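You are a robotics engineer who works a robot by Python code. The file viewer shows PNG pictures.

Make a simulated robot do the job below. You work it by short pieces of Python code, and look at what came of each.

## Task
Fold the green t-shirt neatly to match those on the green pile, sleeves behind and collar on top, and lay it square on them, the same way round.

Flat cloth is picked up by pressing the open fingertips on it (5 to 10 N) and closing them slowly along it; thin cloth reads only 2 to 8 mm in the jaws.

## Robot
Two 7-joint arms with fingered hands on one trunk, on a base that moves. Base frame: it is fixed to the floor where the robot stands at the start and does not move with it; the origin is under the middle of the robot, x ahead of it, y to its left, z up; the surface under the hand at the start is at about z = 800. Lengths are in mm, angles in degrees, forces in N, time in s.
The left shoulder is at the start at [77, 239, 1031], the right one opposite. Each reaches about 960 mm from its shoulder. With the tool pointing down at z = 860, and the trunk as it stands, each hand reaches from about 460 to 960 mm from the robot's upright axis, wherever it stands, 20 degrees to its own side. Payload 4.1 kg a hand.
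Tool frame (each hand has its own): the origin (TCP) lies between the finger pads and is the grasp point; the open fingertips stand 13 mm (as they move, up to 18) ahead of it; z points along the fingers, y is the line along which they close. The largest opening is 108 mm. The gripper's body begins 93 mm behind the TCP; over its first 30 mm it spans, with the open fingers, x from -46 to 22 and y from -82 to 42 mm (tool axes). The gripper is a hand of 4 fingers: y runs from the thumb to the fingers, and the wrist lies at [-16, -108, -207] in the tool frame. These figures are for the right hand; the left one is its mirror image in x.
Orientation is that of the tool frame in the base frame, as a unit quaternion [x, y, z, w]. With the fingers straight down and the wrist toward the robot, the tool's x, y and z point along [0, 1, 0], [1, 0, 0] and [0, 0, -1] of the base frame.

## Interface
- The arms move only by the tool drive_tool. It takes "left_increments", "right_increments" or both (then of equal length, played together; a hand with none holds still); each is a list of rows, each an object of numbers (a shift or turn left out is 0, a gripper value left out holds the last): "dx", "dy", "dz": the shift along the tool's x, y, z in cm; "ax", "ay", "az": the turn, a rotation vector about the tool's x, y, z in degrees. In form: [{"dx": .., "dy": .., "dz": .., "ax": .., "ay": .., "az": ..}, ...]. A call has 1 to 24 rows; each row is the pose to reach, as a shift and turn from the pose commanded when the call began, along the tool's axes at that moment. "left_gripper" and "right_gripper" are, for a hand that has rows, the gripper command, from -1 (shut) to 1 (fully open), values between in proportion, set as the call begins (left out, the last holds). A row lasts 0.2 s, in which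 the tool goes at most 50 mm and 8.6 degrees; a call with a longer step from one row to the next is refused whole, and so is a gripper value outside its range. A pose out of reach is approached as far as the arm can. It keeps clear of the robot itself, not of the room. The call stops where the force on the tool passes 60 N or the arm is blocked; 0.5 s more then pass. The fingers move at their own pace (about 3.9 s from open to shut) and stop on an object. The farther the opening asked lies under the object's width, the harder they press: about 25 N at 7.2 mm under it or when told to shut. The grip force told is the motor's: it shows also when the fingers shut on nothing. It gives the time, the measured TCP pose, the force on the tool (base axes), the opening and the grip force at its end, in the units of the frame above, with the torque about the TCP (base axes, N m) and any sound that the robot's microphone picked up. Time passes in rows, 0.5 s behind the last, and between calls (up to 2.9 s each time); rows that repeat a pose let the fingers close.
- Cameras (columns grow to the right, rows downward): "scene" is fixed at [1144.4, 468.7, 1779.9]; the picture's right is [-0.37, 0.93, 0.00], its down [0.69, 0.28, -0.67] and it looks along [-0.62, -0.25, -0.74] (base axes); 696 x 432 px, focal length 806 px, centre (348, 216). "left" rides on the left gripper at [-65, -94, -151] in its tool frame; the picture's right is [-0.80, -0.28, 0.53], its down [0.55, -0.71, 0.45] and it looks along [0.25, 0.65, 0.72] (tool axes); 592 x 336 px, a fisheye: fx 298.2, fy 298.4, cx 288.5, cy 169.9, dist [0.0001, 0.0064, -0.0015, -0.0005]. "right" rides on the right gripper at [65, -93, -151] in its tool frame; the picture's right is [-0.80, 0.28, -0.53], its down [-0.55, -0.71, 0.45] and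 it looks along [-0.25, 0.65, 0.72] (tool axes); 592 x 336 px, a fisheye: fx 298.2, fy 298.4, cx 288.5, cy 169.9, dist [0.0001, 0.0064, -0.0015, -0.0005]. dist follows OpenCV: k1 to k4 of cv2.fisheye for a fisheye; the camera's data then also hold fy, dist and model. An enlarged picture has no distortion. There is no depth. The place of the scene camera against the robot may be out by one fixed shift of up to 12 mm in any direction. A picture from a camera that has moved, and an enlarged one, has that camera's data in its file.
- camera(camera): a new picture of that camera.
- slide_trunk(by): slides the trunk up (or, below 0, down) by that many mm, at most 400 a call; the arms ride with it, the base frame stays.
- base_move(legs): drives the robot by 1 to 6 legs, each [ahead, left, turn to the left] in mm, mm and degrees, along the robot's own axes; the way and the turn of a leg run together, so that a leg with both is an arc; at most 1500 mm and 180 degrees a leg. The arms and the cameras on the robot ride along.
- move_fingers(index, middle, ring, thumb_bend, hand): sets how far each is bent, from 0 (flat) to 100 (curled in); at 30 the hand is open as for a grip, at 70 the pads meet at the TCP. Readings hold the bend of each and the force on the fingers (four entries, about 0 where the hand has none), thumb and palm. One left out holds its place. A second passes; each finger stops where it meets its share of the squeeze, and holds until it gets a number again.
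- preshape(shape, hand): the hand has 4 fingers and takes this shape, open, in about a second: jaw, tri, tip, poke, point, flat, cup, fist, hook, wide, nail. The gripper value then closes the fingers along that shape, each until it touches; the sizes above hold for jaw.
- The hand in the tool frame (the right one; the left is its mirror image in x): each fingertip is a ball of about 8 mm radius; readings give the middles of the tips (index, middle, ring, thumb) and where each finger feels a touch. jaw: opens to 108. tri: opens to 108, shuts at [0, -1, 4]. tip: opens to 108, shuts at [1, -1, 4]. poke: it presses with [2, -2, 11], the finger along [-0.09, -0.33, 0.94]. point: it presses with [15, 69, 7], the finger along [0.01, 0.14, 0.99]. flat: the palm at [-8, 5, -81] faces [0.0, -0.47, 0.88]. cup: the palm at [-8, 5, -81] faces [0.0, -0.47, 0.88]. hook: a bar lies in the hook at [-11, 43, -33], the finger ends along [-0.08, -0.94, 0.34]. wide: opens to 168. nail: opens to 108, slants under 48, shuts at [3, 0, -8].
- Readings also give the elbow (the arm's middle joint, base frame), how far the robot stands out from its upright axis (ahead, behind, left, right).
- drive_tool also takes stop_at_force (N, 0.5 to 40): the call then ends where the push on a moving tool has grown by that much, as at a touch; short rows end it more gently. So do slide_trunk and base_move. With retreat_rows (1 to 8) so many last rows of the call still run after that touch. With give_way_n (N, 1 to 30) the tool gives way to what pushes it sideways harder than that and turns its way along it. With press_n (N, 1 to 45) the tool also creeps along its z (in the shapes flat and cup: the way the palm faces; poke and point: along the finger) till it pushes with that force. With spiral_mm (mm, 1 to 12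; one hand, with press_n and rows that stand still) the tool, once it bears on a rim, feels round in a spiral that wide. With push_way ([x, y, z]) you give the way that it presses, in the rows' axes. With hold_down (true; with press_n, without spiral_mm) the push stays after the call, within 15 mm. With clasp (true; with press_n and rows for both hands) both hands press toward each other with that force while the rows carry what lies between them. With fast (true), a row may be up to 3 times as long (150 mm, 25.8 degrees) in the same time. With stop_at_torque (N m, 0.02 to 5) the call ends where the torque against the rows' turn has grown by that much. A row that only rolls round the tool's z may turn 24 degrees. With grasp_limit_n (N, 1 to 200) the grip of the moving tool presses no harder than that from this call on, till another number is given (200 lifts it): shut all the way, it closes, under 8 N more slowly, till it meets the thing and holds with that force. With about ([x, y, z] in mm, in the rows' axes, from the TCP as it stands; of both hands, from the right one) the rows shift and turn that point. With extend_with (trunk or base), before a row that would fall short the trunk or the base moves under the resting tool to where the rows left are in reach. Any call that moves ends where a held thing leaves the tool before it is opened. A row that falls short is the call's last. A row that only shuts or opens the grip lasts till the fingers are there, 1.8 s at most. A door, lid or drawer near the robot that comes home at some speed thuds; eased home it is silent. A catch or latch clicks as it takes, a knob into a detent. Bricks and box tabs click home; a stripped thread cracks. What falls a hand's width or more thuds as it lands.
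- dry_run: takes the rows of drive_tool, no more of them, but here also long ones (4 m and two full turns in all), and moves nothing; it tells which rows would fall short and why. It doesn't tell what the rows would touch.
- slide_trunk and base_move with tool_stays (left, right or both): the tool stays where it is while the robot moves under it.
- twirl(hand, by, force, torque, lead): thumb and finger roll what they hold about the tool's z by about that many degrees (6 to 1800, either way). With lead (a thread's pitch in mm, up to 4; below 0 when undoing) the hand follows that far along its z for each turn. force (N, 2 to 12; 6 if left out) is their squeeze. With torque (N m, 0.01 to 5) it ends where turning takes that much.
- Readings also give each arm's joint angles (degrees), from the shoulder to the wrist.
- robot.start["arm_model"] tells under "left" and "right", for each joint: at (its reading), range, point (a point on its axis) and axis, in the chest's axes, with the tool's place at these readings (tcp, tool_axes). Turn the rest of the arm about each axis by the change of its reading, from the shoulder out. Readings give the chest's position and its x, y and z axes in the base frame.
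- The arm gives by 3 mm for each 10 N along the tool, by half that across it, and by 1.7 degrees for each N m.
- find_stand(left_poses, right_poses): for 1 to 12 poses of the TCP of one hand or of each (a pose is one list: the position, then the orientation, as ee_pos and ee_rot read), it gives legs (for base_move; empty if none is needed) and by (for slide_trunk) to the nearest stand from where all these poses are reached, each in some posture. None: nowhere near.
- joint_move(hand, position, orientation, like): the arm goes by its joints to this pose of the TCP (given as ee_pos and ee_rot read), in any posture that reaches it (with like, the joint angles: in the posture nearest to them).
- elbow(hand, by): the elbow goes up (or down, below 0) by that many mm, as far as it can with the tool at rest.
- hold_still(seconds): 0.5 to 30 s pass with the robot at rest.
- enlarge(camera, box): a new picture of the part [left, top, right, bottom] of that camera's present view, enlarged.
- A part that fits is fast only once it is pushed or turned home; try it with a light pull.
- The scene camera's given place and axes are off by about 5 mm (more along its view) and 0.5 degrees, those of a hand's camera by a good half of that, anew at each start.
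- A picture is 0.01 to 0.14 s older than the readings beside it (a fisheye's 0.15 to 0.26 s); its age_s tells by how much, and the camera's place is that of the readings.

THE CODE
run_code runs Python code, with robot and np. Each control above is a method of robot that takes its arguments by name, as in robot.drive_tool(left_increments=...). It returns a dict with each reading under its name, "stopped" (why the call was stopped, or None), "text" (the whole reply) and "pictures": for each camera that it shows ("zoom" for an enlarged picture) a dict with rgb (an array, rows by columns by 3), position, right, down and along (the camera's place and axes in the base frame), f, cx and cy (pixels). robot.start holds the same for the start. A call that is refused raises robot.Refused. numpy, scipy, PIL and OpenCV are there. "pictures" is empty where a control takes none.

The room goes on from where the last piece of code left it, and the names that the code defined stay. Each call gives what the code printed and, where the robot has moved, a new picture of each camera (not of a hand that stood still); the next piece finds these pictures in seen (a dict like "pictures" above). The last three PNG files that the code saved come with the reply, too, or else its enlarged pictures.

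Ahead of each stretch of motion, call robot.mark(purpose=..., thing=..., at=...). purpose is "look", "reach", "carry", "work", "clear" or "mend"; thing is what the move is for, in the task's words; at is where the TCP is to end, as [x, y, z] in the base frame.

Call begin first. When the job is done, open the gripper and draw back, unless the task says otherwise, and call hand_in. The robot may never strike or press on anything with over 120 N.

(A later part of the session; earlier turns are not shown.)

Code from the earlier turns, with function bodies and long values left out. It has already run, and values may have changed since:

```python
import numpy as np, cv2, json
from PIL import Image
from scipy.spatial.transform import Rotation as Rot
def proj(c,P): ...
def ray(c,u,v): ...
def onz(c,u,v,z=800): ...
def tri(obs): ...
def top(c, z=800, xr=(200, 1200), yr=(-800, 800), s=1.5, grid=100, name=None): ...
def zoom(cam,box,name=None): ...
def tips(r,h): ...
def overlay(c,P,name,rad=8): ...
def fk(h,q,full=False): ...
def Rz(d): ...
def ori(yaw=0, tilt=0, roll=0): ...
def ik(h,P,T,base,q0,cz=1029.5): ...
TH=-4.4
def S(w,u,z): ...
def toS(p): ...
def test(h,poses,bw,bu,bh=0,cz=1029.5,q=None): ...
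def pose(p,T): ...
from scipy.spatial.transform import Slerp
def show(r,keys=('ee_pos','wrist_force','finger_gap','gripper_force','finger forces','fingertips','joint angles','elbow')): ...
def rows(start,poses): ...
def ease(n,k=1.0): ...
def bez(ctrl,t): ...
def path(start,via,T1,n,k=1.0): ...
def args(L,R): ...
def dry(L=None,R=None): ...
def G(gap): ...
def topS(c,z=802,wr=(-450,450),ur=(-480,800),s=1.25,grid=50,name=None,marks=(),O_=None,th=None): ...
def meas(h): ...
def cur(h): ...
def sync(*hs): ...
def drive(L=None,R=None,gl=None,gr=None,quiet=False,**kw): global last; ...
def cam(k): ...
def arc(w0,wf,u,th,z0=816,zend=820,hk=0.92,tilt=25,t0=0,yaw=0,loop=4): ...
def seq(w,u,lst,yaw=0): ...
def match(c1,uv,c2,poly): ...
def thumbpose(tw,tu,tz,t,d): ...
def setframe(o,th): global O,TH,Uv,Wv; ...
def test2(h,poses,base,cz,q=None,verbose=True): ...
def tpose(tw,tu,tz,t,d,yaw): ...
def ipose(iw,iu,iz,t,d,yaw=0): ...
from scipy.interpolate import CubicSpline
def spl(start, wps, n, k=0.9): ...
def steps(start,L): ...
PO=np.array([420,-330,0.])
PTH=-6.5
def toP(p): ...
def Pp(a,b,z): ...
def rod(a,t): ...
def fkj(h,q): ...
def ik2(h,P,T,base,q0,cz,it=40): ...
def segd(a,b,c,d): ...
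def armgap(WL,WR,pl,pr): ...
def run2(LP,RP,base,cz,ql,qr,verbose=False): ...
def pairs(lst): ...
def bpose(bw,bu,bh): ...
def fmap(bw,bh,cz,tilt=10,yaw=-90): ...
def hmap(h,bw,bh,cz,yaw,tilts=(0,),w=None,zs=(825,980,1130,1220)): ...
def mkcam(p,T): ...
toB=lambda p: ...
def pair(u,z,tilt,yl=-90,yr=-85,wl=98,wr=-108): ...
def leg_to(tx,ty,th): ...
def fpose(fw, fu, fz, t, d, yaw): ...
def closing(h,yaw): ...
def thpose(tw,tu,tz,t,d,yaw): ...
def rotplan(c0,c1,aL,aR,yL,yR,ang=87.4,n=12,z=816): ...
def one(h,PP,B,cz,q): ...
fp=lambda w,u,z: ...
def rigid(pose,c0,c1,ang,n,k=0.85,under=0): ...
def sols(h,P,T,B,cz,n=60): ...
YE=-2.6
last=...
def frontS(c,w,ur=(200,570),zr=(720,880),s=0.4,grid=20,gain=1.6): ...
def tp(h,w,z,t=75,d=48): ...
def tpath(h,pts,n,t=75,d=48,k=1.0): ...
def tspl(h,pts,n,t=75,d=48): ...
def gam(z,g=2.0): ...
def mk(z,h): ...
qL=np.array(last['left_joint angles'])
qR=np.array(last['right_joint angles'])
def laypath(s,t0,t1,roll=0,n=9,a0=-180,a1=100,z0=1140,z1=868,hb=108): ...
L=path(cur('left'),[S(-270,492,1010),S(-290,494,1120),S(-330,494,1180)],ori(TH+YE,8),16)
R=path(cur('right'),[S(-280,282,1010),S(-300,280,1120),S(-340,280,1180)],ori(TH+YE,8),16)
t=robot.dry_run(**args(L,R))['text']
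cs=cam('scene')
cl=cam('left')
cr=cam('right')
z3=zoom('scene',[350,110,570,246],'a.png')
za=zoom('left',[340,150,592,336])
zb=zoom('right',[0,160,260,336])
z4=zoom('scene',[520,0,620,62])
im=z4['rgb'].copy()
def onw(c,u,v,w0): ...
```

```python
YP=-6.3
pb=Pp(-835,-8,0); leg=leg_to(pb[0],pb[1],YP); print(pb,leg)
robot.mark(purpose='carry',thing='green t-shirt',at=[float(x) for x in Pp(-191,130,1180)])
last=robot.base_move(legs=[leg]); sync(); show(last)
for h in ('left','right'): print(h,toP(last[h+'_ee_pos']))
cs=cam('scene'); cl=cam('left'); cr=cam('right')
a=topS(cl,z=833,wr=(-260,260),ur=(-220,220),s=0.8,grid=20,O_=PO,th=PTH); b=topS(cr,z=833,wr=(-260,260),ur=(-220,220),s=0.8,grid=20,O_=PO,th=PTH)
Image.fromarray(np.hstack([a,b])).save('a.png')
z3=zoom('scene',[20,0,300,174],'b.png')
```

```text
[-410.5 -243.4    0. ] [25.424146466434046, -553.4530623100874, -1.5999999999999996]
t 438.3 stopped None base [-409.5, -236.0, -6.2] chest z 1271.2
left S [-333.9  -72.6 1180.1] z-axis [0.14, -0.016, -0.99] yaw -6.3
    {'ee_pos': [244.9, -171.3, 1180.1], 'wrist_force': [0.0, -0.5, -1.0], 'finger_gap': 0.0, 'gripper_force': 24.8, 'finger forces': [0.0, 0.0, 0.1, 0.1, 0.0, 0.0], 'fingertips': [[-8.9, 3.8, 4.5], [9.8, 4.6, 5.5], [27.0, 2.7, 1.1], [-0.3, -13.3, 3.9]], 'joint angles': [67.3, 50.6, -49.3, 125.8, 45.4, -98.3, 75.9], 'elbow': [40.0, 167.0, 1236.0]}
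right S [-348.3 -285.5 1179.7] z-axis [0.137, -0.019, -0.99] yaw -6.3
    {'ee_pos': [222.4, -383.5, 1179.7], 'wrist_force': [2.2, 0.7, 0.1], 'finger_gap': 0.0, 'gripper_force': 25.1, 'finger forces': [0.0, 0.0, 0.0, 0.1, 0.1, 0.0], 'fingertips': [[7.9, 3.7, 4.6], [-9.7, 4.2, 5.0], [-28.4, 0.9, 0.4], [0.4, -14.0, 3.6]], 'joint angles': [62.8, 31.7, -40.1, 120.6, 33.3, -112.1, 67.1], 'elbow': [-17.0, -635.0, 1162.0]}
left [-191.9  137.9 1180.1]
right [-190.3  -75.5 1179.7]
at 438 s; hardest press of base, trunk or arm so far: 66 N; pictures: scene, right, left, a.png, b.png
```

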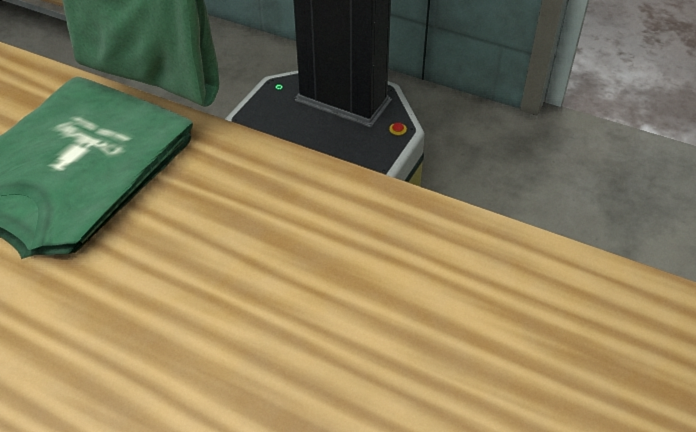

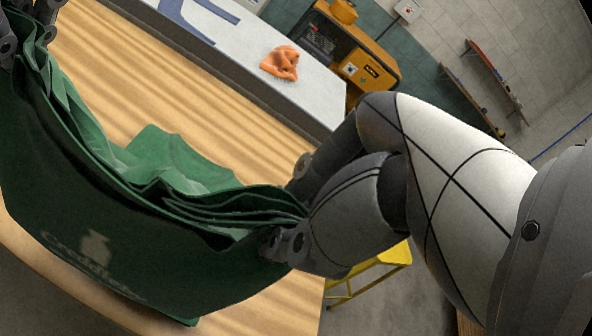

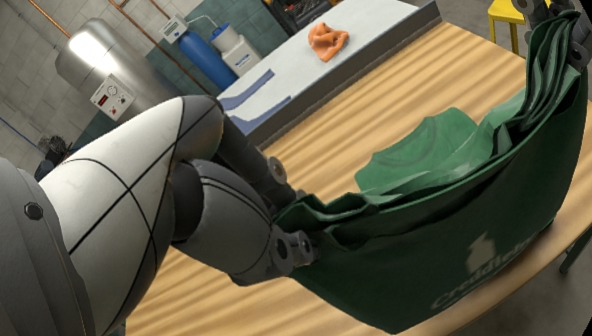

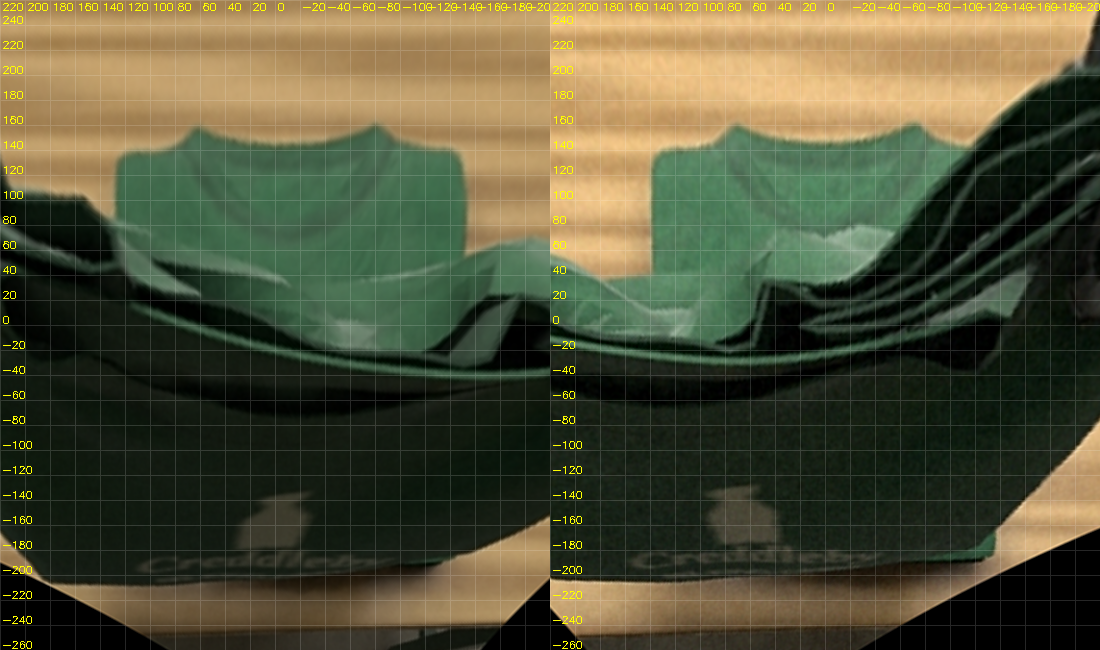

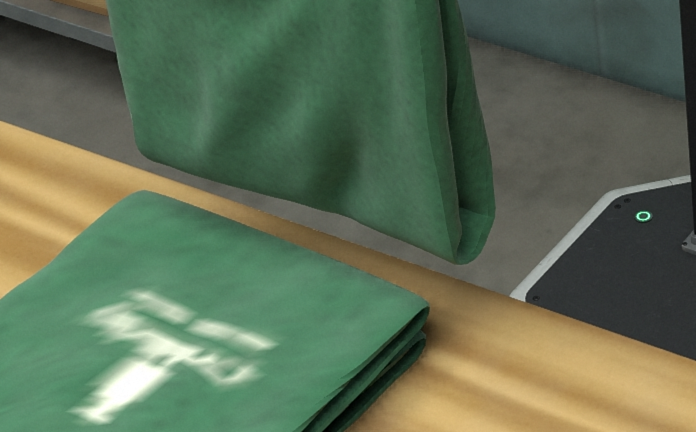

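```python
BC=-5; HB=107
def splP(start,wps,n,k=0.9):
    p0,T0=start; P=np.array([p0]+[Pp(*w[:3]) for w in wps]); Rs=Rot.from_matrix([T0]+[ori(YP,w[3]) for w in wps])
    t=np.linspace(0,1,len(P)); cs_=CubicSpline(t,P,bc_type='natural'); sl=Slerp(t,Rs)
    return [(cs_(e),sl(min(e,1.0)).as_matrix()) for e in ease(n,k)]
def both(wps,n,k=0.9):
    return [splP(cur(h),[(a,BC+db+s*HB,z,t) for a,db,z,t in wps],n,k) for h,s in (('left',1),('right',-1))]
L,R=both([(-195,8,1168,7),(-196,0,1150,6),(-192,0,1132,4),(-165,0,1120,1),(-135,0,1104,-2)],14)
t=robot.dry_run(**args(L,R))['text']; print(t.split('\n')[0])
if t.startswith('every'):
    robot.mark(purpose='carry',thing='green t-shirt',at=[float(x) for x in Pp(113,BC+HB,868)])
    drive(L=L,R=R)
    z3=zoom('scene',[20,0,300,174],'b.png')
    za=zoom('left',[256,0,592,336]); zb=zoom('right',[0,0,336,336])
    Image.fromarray(np.hstack([gam(za,1.5),gam(zb,1.5)])).save('a.png')
```

```text
every row is in reach
t 441.7 stopped None base [-409.5, -236.0, -6.2] chest z 1270.5
left S [-279.2 -113.  1104.1] z-axis [-0.034, 0.002, -0.999] yaw -6.2
    {'ee_pos': [298.0, -213.8, 1104.1], 'wrist_force': [-0.2, -0.6, 1.6], 'finger_gap': 0.0, 'gripper_force': 25.2, 'finger forces': [0.0, 0.0, 0.0, 0.0, 0.1, 0.1], 'fingertips': [[-8.9, 3.8, 4.5], [9.8, 4.6, 5.5], [27.0, 2.7, 1.1], [-0.3, -13.3, 3.9]], 'joint angles': [67.9, 41.1, -54.1, 107.1, 47.4, -92.5, 70.0], 'elbow': [60.0, 111.0, 1209.0]}
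right S [-296.1 -326.2 1104.1] z-axis [-0.029, 0.006, -1.0] yaw -6.0
    {'ee_pos': [273.0, -426.2, 1104.1], 'wrist_force': [0.9, 1.0, 0.9], 'finger_gap': 0.0, 'gripper_force': 25.0, 'finger forces': [0.0, 0.1, 0.0, 0.0, 0.0, 0.1], 'fingertips': [[7.9, 3.7, 4.6], [-9.7, 4.2, 5.0], [-28.4, 0.9, 0.4], [0.4, -14.0, 3.6]], 'joint angles': [63.4, 39.6, -47.9, 107.9, 44.3, -95.8, 65.6], 'elbow': [-33.0, -677.0, 1182.0]}
at 444 s; hardest press of base, trunk or arm so far: 66 N; pictures: scene, right, left, b.png, a.png
```

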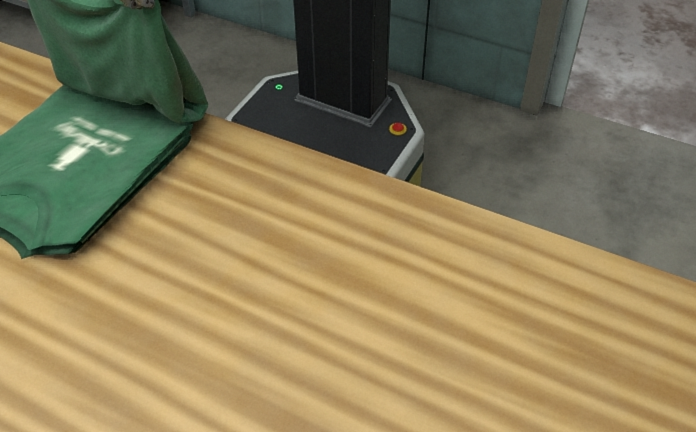

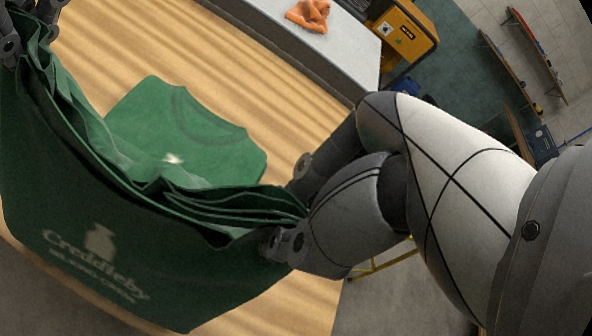

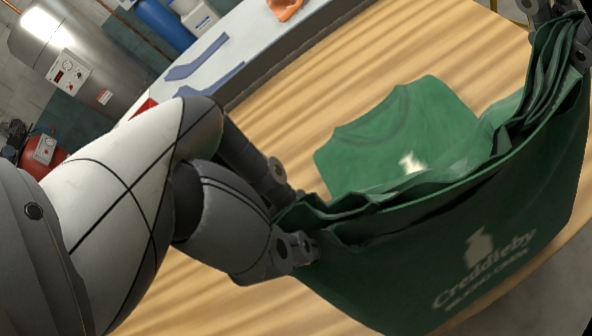

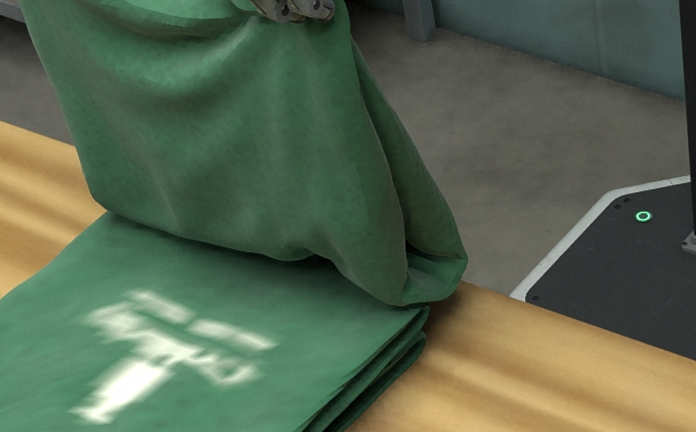

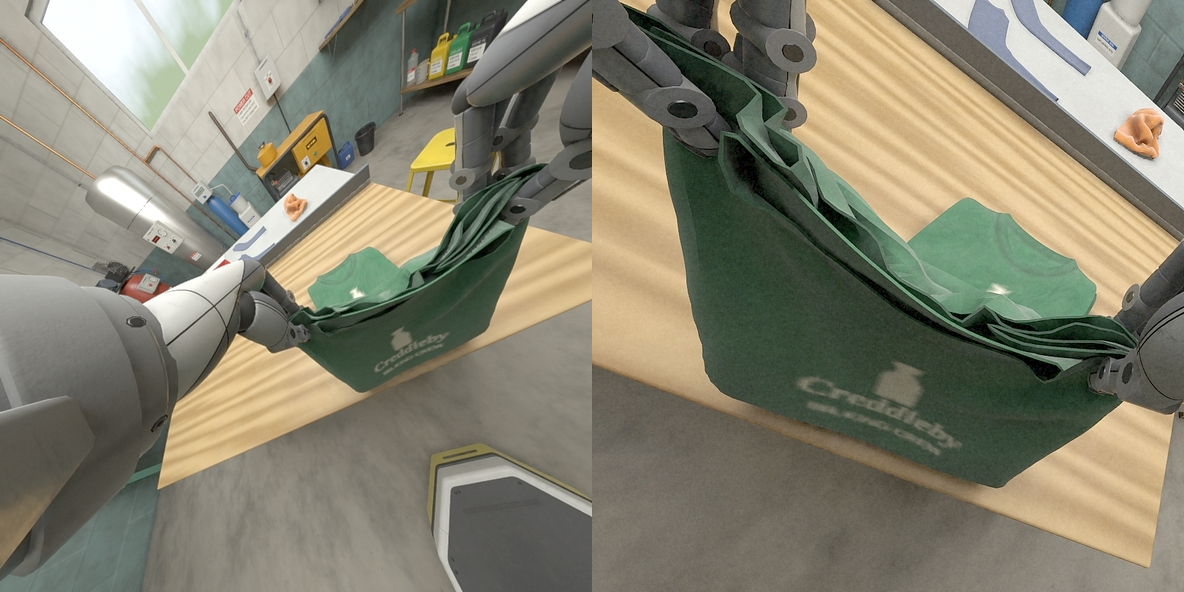

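```python
L,R=both([(-100,0,1082,-6),(-65,0,1054,-11),(-30,0,1022,-16)],9)
t=robot.dry_run(**args(L,R))['text']; print(t.split('\n')[0])
if t.startswith('every'):
    drive(L=L,R=R,quiet=True); print(last['left_joint angles'],last['right_joint angles'])
    z3=zoom('scene',[0,20,280,194],'b.png')
    cl=cam('left'); cr=cam('right')
    a=topS(cl,z=850,wr=(-280,240),ur=(-220,220),s=0.8,grid=20,O_=PO,th=PTH); b=topS(cr,z=850,wr=(-280,240),ur=(-220,220),s=0.8,grid=20,O_=PO,th=PTH)
    Image.fromarray(np.hstack([a,b])).save('a.png')
    qL=np.array(last['left_joint angles']); qR=np.array(last['right_joint angles'])
    for ba in (-600,-560,-530,-500):
        ql,qr=qL,qR
        for bb in np.linspace(-835,ba,6):
            pb=Pp(bb,-5,0); r=run2([cur('left')],[cur('right')],(pb[0],pb[1],YP),1271,ql,qr); ql,qr=r[4],r[5]
        for t1 in (-40,-50,-60):
            D=[[(Pp(a_,BC+s*HB,z),ori(YP,tt)) for a_,z,tt in [(20,972,-16+(t1+16)*0.35),(70,918,-16+(t1+16)*0.7),(113,868,t1),(165,872,t1),(195,920,t1+10)]] for s in (1,-1)]
            r2=run2(D[0],D[1],(pb[0],pb[1],YP),1271,ql,qr); print(ba,t1,r[:4],np.round(ql),r2[:4],np.round(r2[4]))
```

```text
every row is in reach
[74.7, 26.6, -58.2, 63.3, 58.7, -80.7, 47.9] [71.5, 26.4, -51.8, 64.4, 53.8, -83.8, 45.3]
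-600 -40 (0, 10, 214, 1127) [  58.   44.  -55.  123.   55. -100.   80.] (43, 1, 214, 1126) [ 81.  15. -83.  32.  90. -71.  33.]
-600 -50 (0, 10, 214, 1127) [  58.   44.  -55.  123.   55. -100.   80.] (268, 15, 76, 1130) [ 74.  46. -80.  98.  86. -77.  66.]
-600 -60 (0, 10, 214, 1127) [  58.   44.  -55.  123.   55. -100.   80.] (405, 8, 5, 1134) [ 88. -13. -75.  13.  90. -92. -20.]
-560 -40 (0, 7, 214, 1121) [  56.   45.  -56.  130.   55. -103.   85.] (0, 14, 214, 1117) [ 71.  22. -63.  53.  67. -81.  43.]
-560 -50 (0, 7, 214, 1121) [  56.   45.  -56.  130.   55. -103.   85.] (42, 1, 214, 1121) [ 79.  16. -78.  34.  90. -81.  33.]
-560 -60 (0, 7, 214, 1121) [  56.   45.  -56.  130.   55. -103.   85.] (384, 9, 30, 1125) [ 77.  17. -73.  37.  89. -91.  33.]
-530 -40 (0, 4, 214, 1116) [  55.   46.  -56.  136.   55. -105.   89.] (0, 12, 214, 1110) [ 67.  27. -62.  66.  66. -84.  50.]
-530 -50 (0, 4, 214, 1116) [  55.   46.  -56.  136.   55. -105.   89.] (2, 11, 214, 1116) [ 77.  22. -76.  48.  87. -82.  40.]
-530 -60 (0, 4, 214, 1116) [  55.   46.  -56.  136.   55. -105.   89.] (85, 1, 204, 1119) [ 84.  -5. -73.   3.  91. -90.   8.]
-500 -40 (0, 2, 214, 1112) [  55.   46.  -57.  141.   55. -107.   93.] (0, 10, 214, 1102) [ 65.  30. -62.  77.  64. -86.  55.]
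-500 -50 (0, 2, 214, 1112) [  55.   46.  -57.  141.   55. -107.   93.] (0, 10, 214, 1110) [ 69.  25. -62.  62.  73. -90.  47.]
-500 -60 (0, 2, 214, 1112) [  55.   46.  -57.  141.   55. -107.   93.] (14, 1, 214, 1113) [ 82.   1. -72.   3.  90. -91.  16.]
at 452 s; hardest press of base, trunk or arm so far: 66 N; pictures: scene, right, left, b.png, a.png
```

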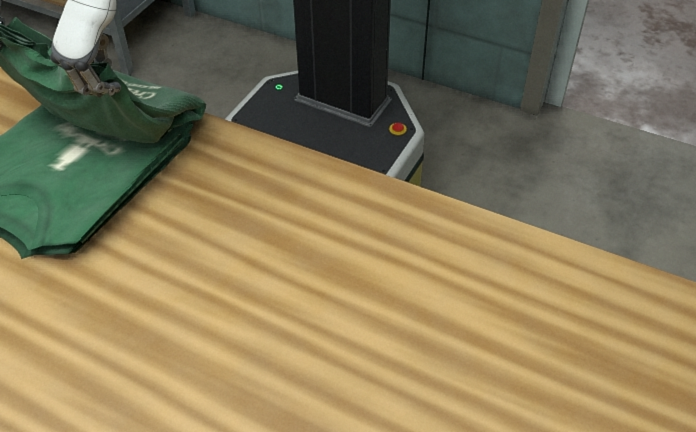

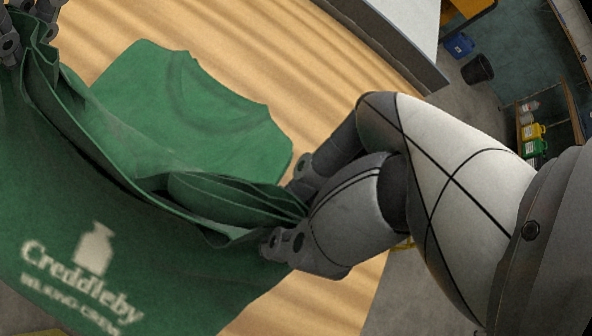

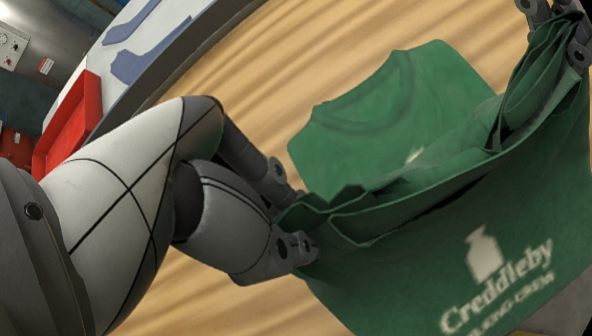

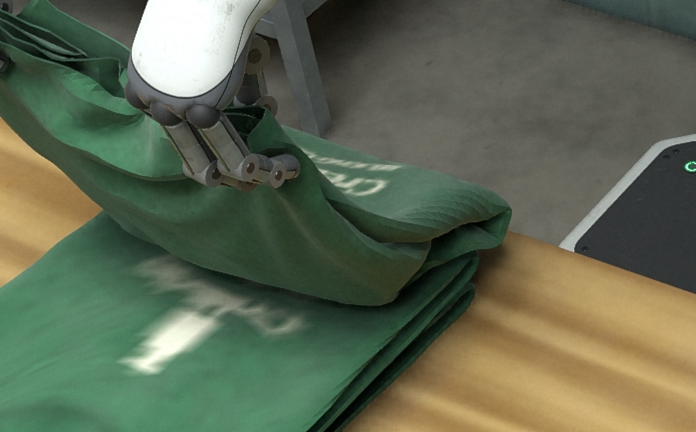

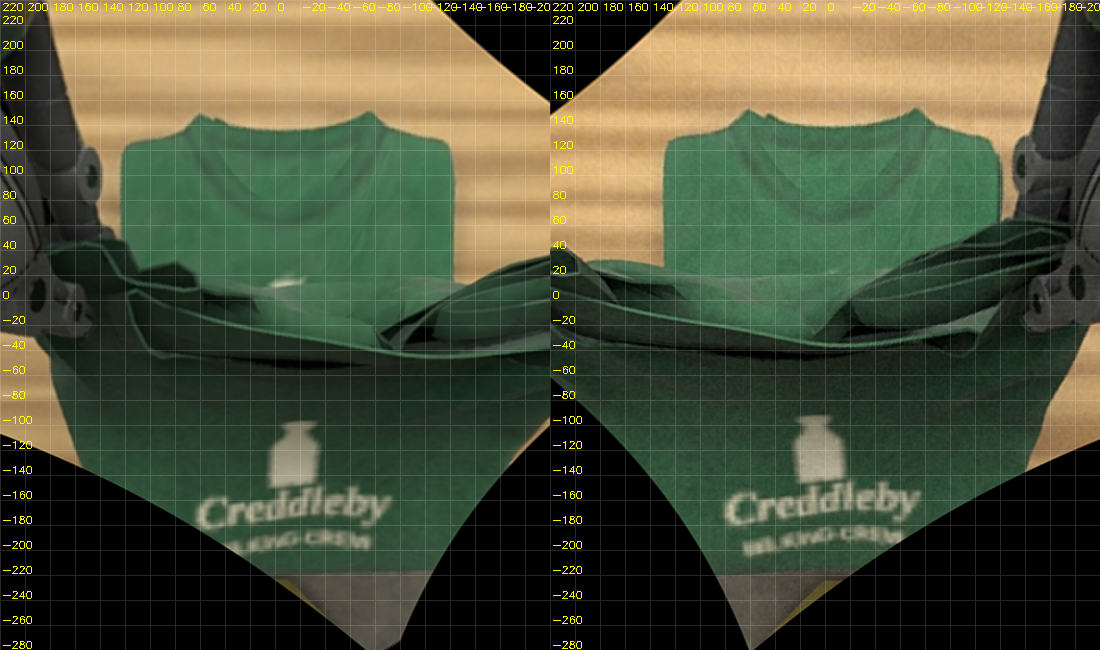

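```python
robot.mark(purpose='carry',thing='green t-shirt',at=[float(x) for x in Pp(15,BC+HB,1022)])
last=robot.base_move(legs=[[45,0,0]]); sync()
print(last['stopped'],last['robot x, y, heading'],[toP(last[h+'_ee_pos']) for h in ('left','right')])
z3=zoom('scene',[0,20,280,194],'b.png')
cl=cam('left'); cr=cam('right'); cs=cam('scene')
a=topS(cl,z=850,wr=(-280,240),ur=(-220,220),s=0.8,grid=20,O_=PO,th=PTH); b=topS(cr,z=830,wr=(-280,240),ur=(-220,220),s=0.8,grid=20,O_=PO,th=PTH)
Image.fromarray(np.hstack([a,b])).save('a.png')
```

```text
None [-369.2, -241.3, -6.2] [array([  15.8,  101.8, 1021.7]), array([  15.7, -111.8, 1021.6])]
at 455 s; hardest press of base, trunk or arm so far: 66 N; pictures: scene, right, left, b.png, a.png
```

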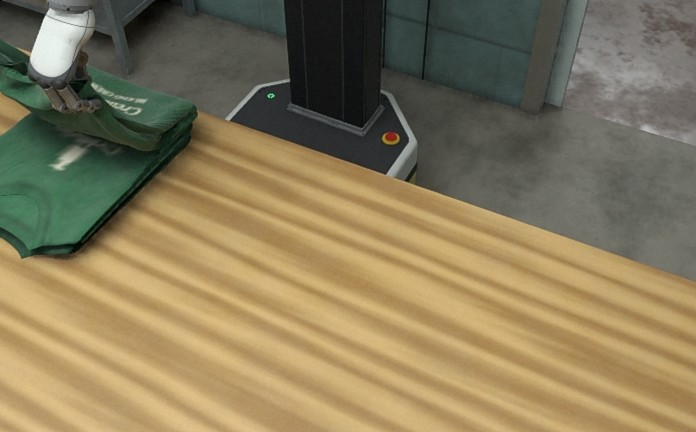

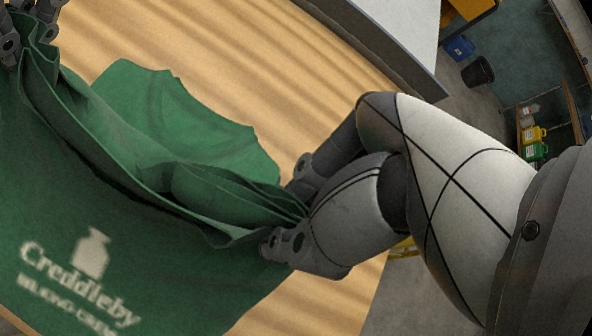

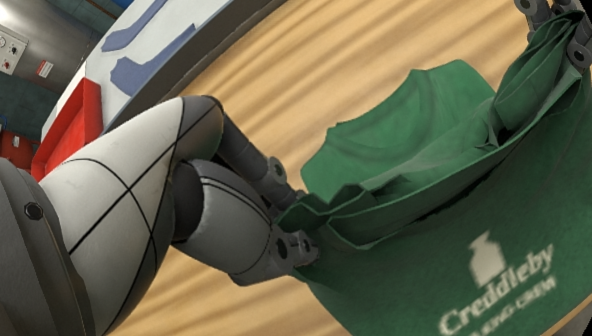

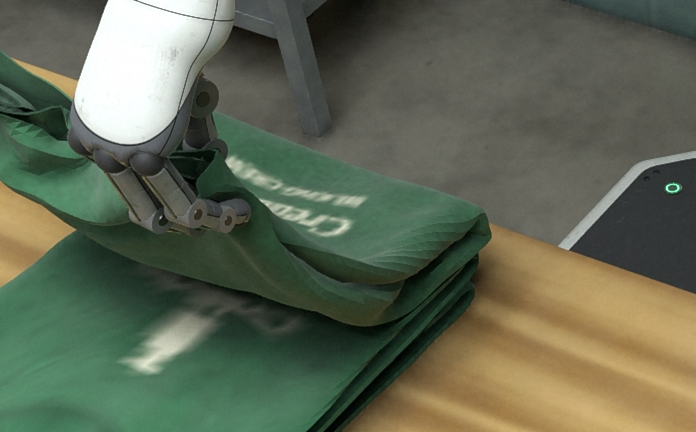

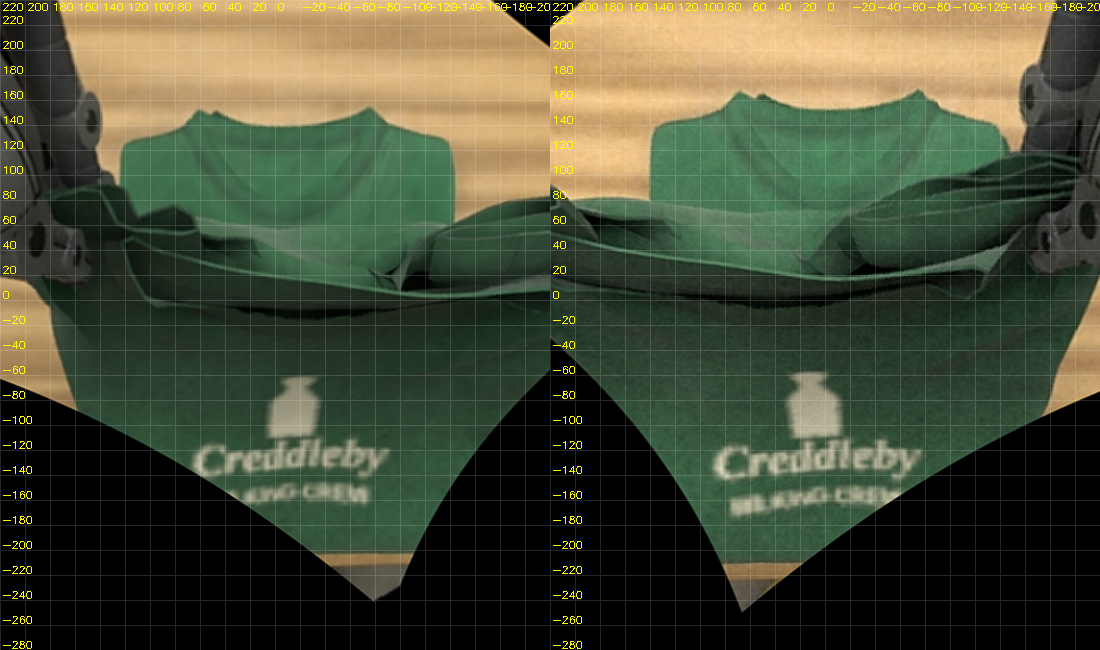

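```python
z3=zoom('scene',[80,70,210,160],'b.png'); za=zoom('left',[420,216,560,336]); zb=zoom('right',[10,216,150,336])
Image.fromarray(np.hstack([gam(za,1.4),gam(zb,1.4)])).save('a.png')
print(toP(za['position']),toP(zb['position']))
```

```text
[ -33.5   37.1 1192.3] [ -35.4  -47.2 1192.8]
at 455 s; hardest press of base, trunk or arm so far: 66 N; pictures: b.png, a.png
```

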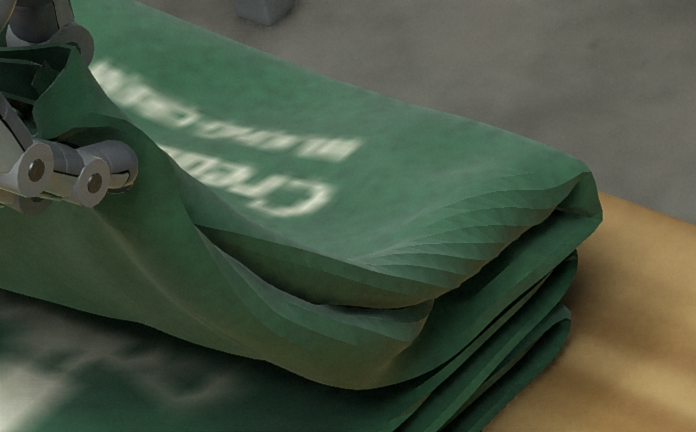

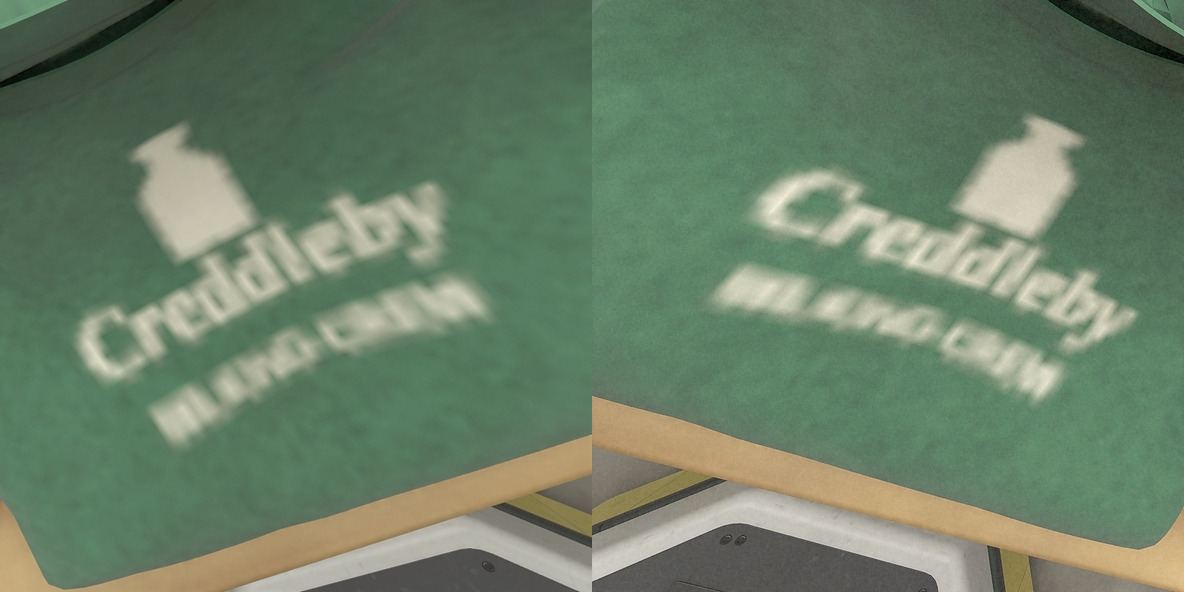

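```python
for n,obs in [('M low-left',[(z3,362,140),(za,173,448),(zb,118,302)]),('W low-right',[(za,493,318),(zb,452,402)]),('nose left',[(z3,595,180),(za,52,585)])]:
    p,e=tri(obs); print(n,toP(p),e)
for z in (850,860):
    print(z,[np.round(toP(onz(za,*uv,z))[:2]).tolist() for uv in [(20,520),(52,585),(200,553),(400,490),(590,435)]],[np.round(toP(onz(zb,*uv,z))[:2]).tolist() for uv in [(3,397),(200,453),(400,508),(555,548),(588,495)]])
# the pile's own print, for comparison
print([np.round(toP(onz(c0_,*uv,837))).tolist() for c0_,uv in []])
```

```text
M low-left [-156.5   55.4  880.8] [array([-4.3,  0.5]), array([-9.9, -1.3]), array([-0.4,  8.3])]
W low-right [-147.5  -60.3  888.9] [array([-7.4, -7.5]), array([-4.8,  6.4])]
nose left [-195.1  127.9  861.8] [array([-1.8,  2. ]), array([0.6, 2.9])]
850 [[-176.0, 130.0], [-200.0, 131.0], [-204.0, 68.0], [-203.0, -9.0], [-203.0, -70.0]] [[-201.0, 73.0], [-200.0, 8.0], [-198.0, -69.0], [-195.0, -139.0], [-174.0, -141.0]]
860 [[-172.0, 127.0], [-195.0, 128.0], [-199.0, 67.0], [-198.0, -7.0], [-198.0, -67.0]] [[-197.0, 69.0], [-195.0, 7.0], [-193.0, -68.0], [-190.0, -136.0], [-170.0, -138.0]]
[]
at 455 s; hardest press of base, trunk or arm so far: 66 N; pictures: none, as the robot has not moved
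```

```python
L,R=both([(-55,0,1068,-9),(-125,0,1118,-2),(-178,0,1152,4),(-198,0,1162,7)],12)
t=robot.dry_run(**args(L,R))['text']; print(t.split('\n')[0]); print(run2(L,R,tuple(last['robot x, y, heading']),1271,np.array(last['left_joint angles']),np.array(last['right_joint angles'])))
if t.startswith('every'):
    robot.mark(purpose='mend',thing='green t-shirt',at=[float(x) for x in L[-1][0]])
    drive(L=L,R=R,quiet=True); print(last['stopped'],last['left_joint angles'],last['right_joint angles'])
    z3=zoom('scene',[20,0,300,174],'b.png')
```

```text
every row is in reach
(0, 8, 214, 1181, array([  68.9,   48.2,  -54.5,  131.9,   45.3, -102.5,   84.8]), array([  64.1,   46.6,  -48.6,  132.4,   43.4, -106. ,   80.2]))
None [69.8, 48.8, -55.0, 133.7, 46.1, -103.5, 86.2] [68.3, 50.7, -53.4, 134.6, 46.5, -102.9, 85.2]
at 459 s; hardest press of base, trunk or arm so far: 66 N; pictures: scene, right, left, b.png
```

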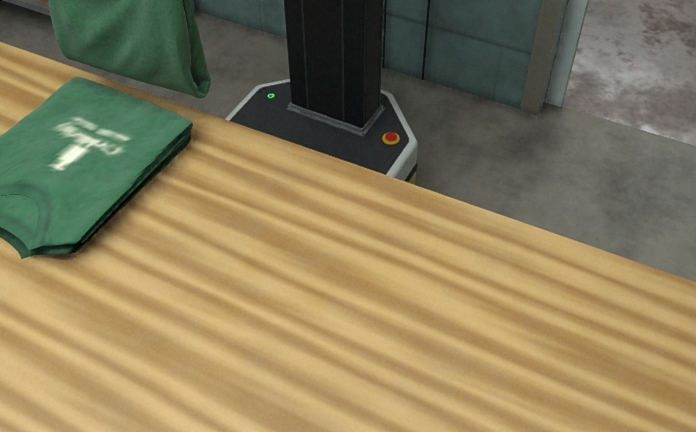

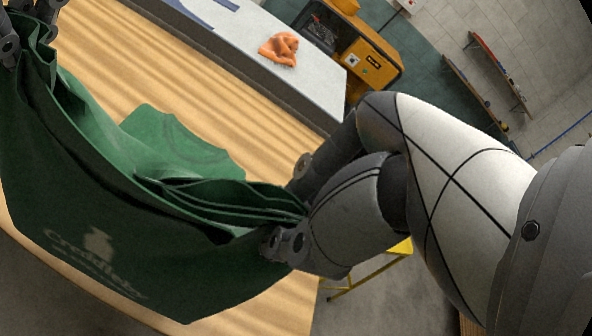

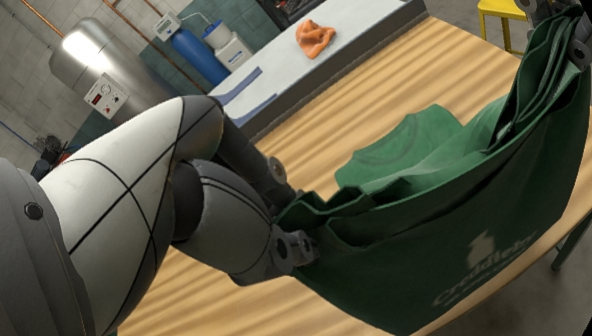

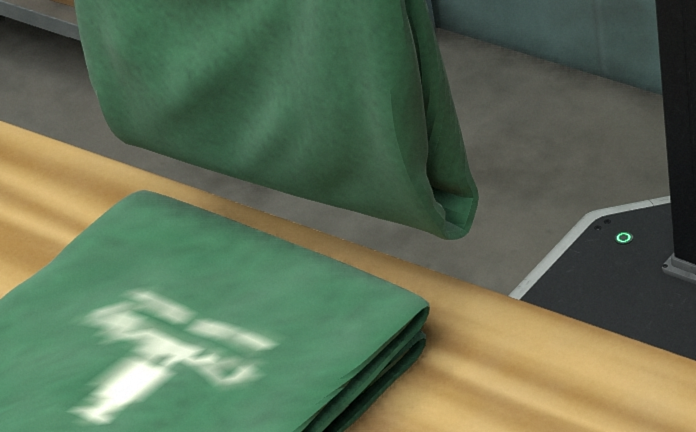

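```python
def onb(c,u,v,b0):
    d=ray(c,u,v); n=Rz(PTH)@[0,1,0]; P0=Pp(0,b0,0); return c['position']+d*((P0-c['position'])@n)/(d@n)
z3=zoom('scene',[150,40,250,140],'b.png'); z4=zoom('scene',[20,0,300,174])
for uv in [(455,238),(478,200),(428,305),(420,345)]: print(uv,[np.round(toP(onb(z4,*uv,b))).tolist() for b in (122,130)])
print([np.round(toP(onb(z4,122,140,b))).tolist() for b in (-140,-148)],[np.round(toP(onb(z4,140,191,b))).tolist() for b in (-140,-148)])
za=zoom('left',[256,0,592,336]); zb=zoom('right',[0,0,336,336])
Image.fromarray(np.hstack([gam(za,1.5),gam(zb,1.5)])).save('a.png')
```

```text
(455, 238) [[-225.0, 122.0, 865.0], [-216.0, 130.0, 874.0]]
(478, 200) [[-256.0, 122.0, 877.0], [-247.0, 130.0, 887.0]]
(428, 305) [[-185.0, 122.0, 833.0], [-176.0, 130.0, 843.0]]
(420, 345) [[-169.0, 122.0, 807.0], [-160.0, 130.0, 818.0]]
[[-181.0, -140.0, 886.0], [-187.0, -148.0, 879.0]] [[-183.0, -140.0, 838.0], [-189.0, -148.0, 830.0]]
at 459 s; hardest press of base, trunk or arm so far: 66 N; pictures: b.png, a.png
```

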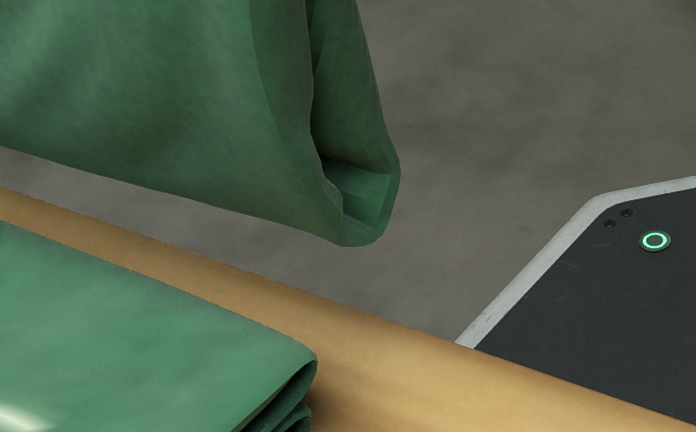

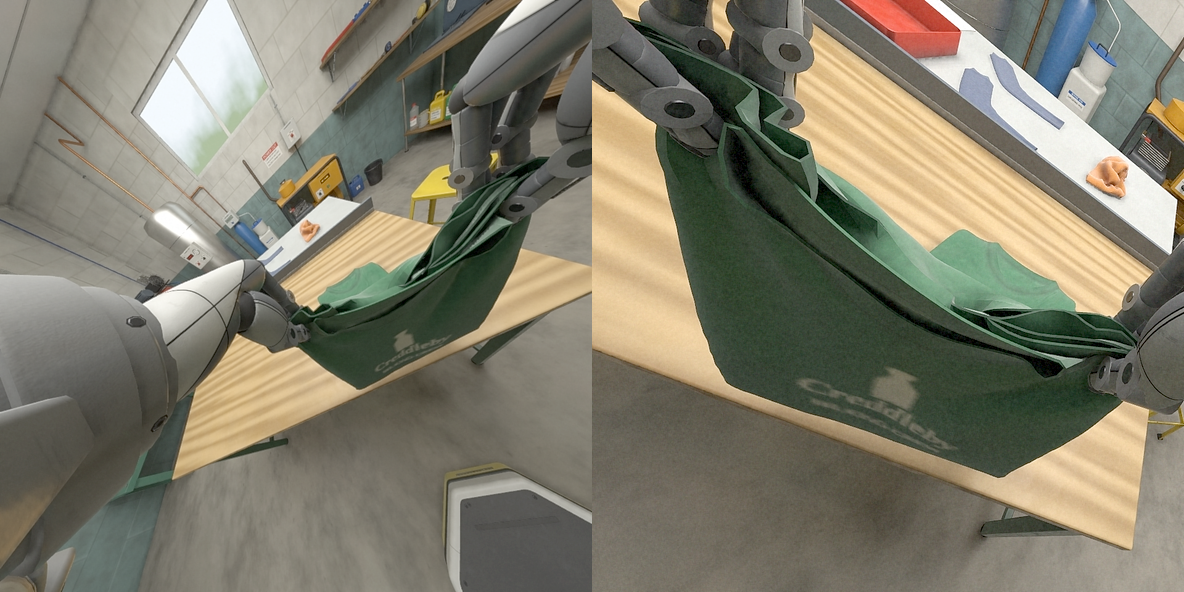

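```python
L,R=both([(-178,0,1150,6),(-168,0,1129,4),(-140,0,1108,0),(-103,0,1081,-6),(-66,0,1052,-11),(-30,0,1020,-16)],18)
t=robot.dry_run(**args(L,R))['text']; print(t.split('\n')[0])
if t.startswith('every'):
    robot.mark(purpose='carry',thing='green t-shirt',at=[float(x) for x in Pp(113,BC+HB,868)])
    drive(L=L,R=R,quiet=True); print(last['stopped'],last['left_joint angles'],last['right_joint angles'])
    z3=zoom('scene',[80,70,220,160],'b.png'); za=zoom('left',[400,186,560,336]); zb=zoom('right',[10,186,170,336])
    Image.fromarray(np.hstack([gam(za,1.4),gam(zb,1.4)])).save('a.png')
    a=topS(za,z=858,wr=(-280,-100),ur=(-200,200),s=0.6,grid=20,O_=PO,th=PTH); b=topS(zb,z=858,wr=(-280,-100),ur=(-200,200),s=0.6,grid=20,O_=PO,th=PTH)
    Image.fromarray(np.vstack([a,b])).save('c.png')
```

```text
every row is in reach
None [71.6, 33.3, -60.5, 80.0, 58.7, -83.3, 57.6] [70.5, 35.0, -59.4, 81.4, 58.5, -83.6, 56.8]
at 464 s; hardest press of base, trunk or arm so far: 66 N; pictures: scene, right, left, b.png, a.png, c.png
```

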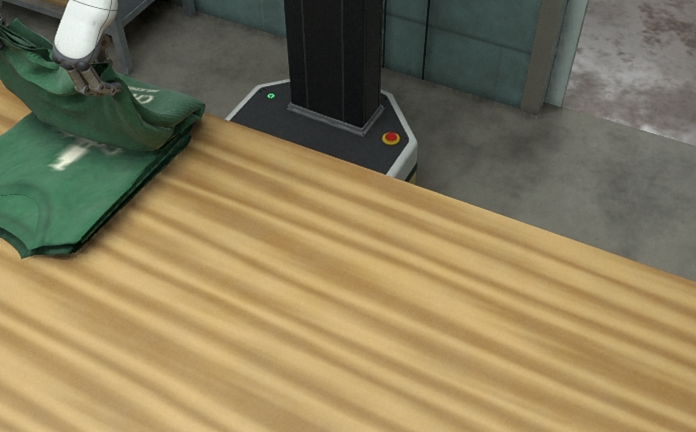

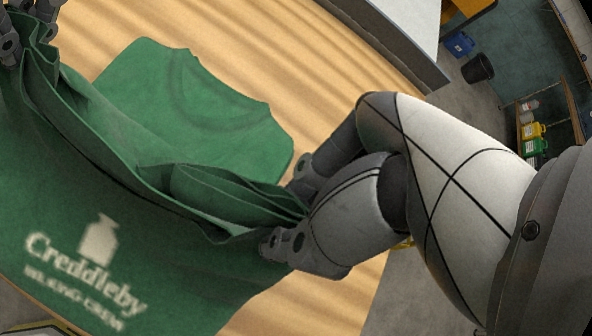

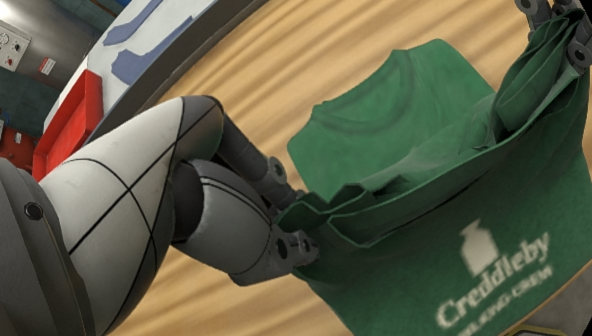

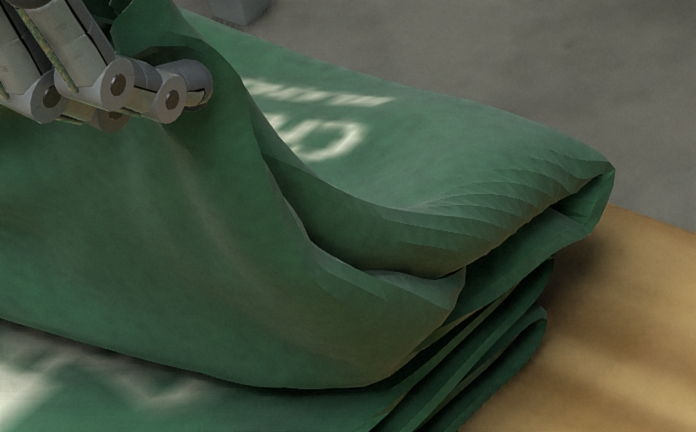

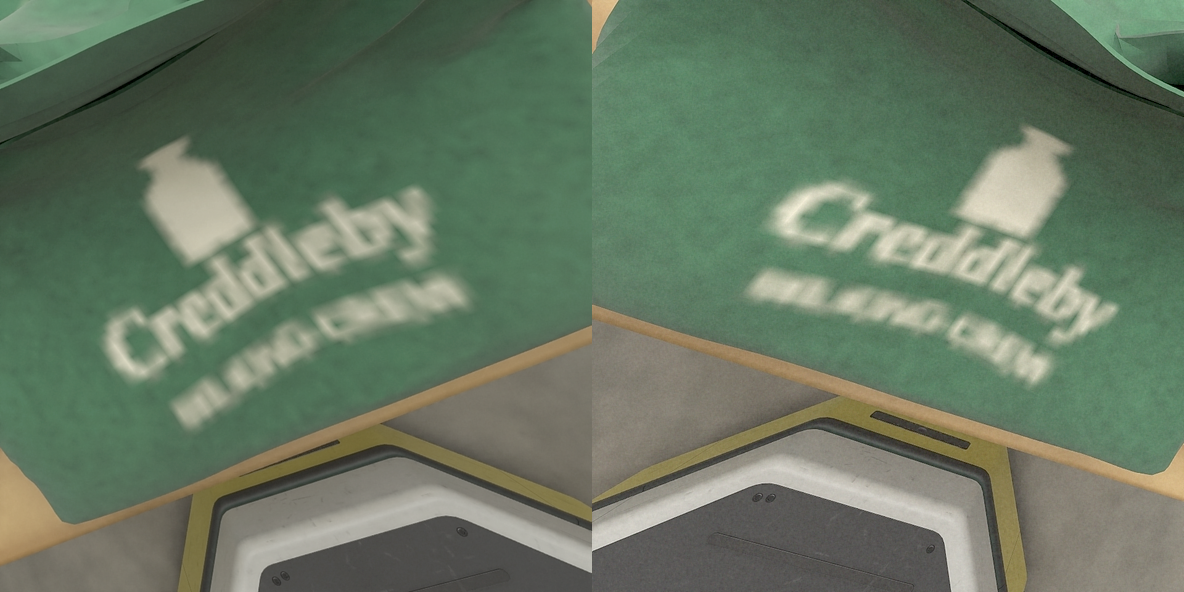

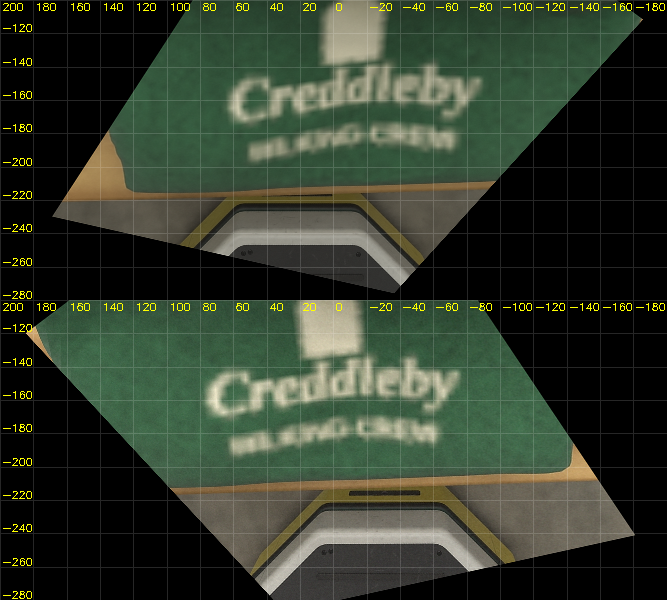

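```python
L,R=both([(-13,0,1003,-19),(4,0,985,-22)],4)
t=robot.dry_run(**args(L,R))['text']; print(t.split('\n')[0])
if t.startswith('every'):
    drive(L=L,R=R,quiet=True)
    print(toP([*last['robot x, y, heading'][:2],0]))
    last=robot.base_move(legs=[[285,0,0]],tool_stays='both'); sync(); show(last)
    print(toP([*last['robot x, y, heading'][:2],0]),[toP(last[h+'_ee_pos']) for h in ('left','right')])
    z3=zoom('scene',[0,20,280,194],'b.png')
```

```text
every row is in reach
[-794.4   -1.2    0. ]
t 472.6 stopped None base [-83.7, -271.2, -6.5] chest z 1271.9
left S [-142.6 -122.5  985.2] z-axis [-0.37, 0.042, -0.928] yaw -6.2
    {'ee_pos': [434.2, -228.5, 985.2], 'wrist_force': [1.1, 0.2, -2.2], 'finger_gap': 0.0, 'gripper_force': 24.8, 'finger forces': [0.0, 0.0, 0.0, 0.0, 0.1, 0.1], 'fingertips': [[-8.9, 3.8, 4.5], [9.8, 4.6, 5.5], [26.7, 1.0, 1.3], [0.5, -12.3, 3.5]], 'joint angles': [56.3, 45.1, -60.1, 129.8, 57.7, -99.9, 87.1], 'elbow': [350.0, 122.0, 1153.0]}
right S [-159.1 -336.5  985.7] z-axis [-0.371, 0.037, -0.928] yaw -6.2
    {'ee_pos': [409.5, -441.7, 985.7], 'wrist_force': [2.1, -0.5, 0.6], 'finger_gap': 0.0, 'gripper_force': 25.1, 'finger forces': [0.0, 0.0, 0.0, 0.1, 0.0, 0.0], 'fingertips': [[8.2, 4.0, 5.1], [-9.3, 3.8, 3.5], [-28.4, 0.9, 0.4], [0.2, -13.0, 4.6]], 'joint angles': [55.0, 47.3, -59.1, 130.9, 57.9, -99.5, 85.8], 'elbow': [245.0, -762.0, 1155.0]}
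[-507.1    1.4    0. ] [array([  2.6, 102.5, 985.2]), array([   2.2, -112.2,  985.7])]
at 473 s; hardest press of base, trunk or arm so far: 66 N; pictures: scene, right, left, b.png
```

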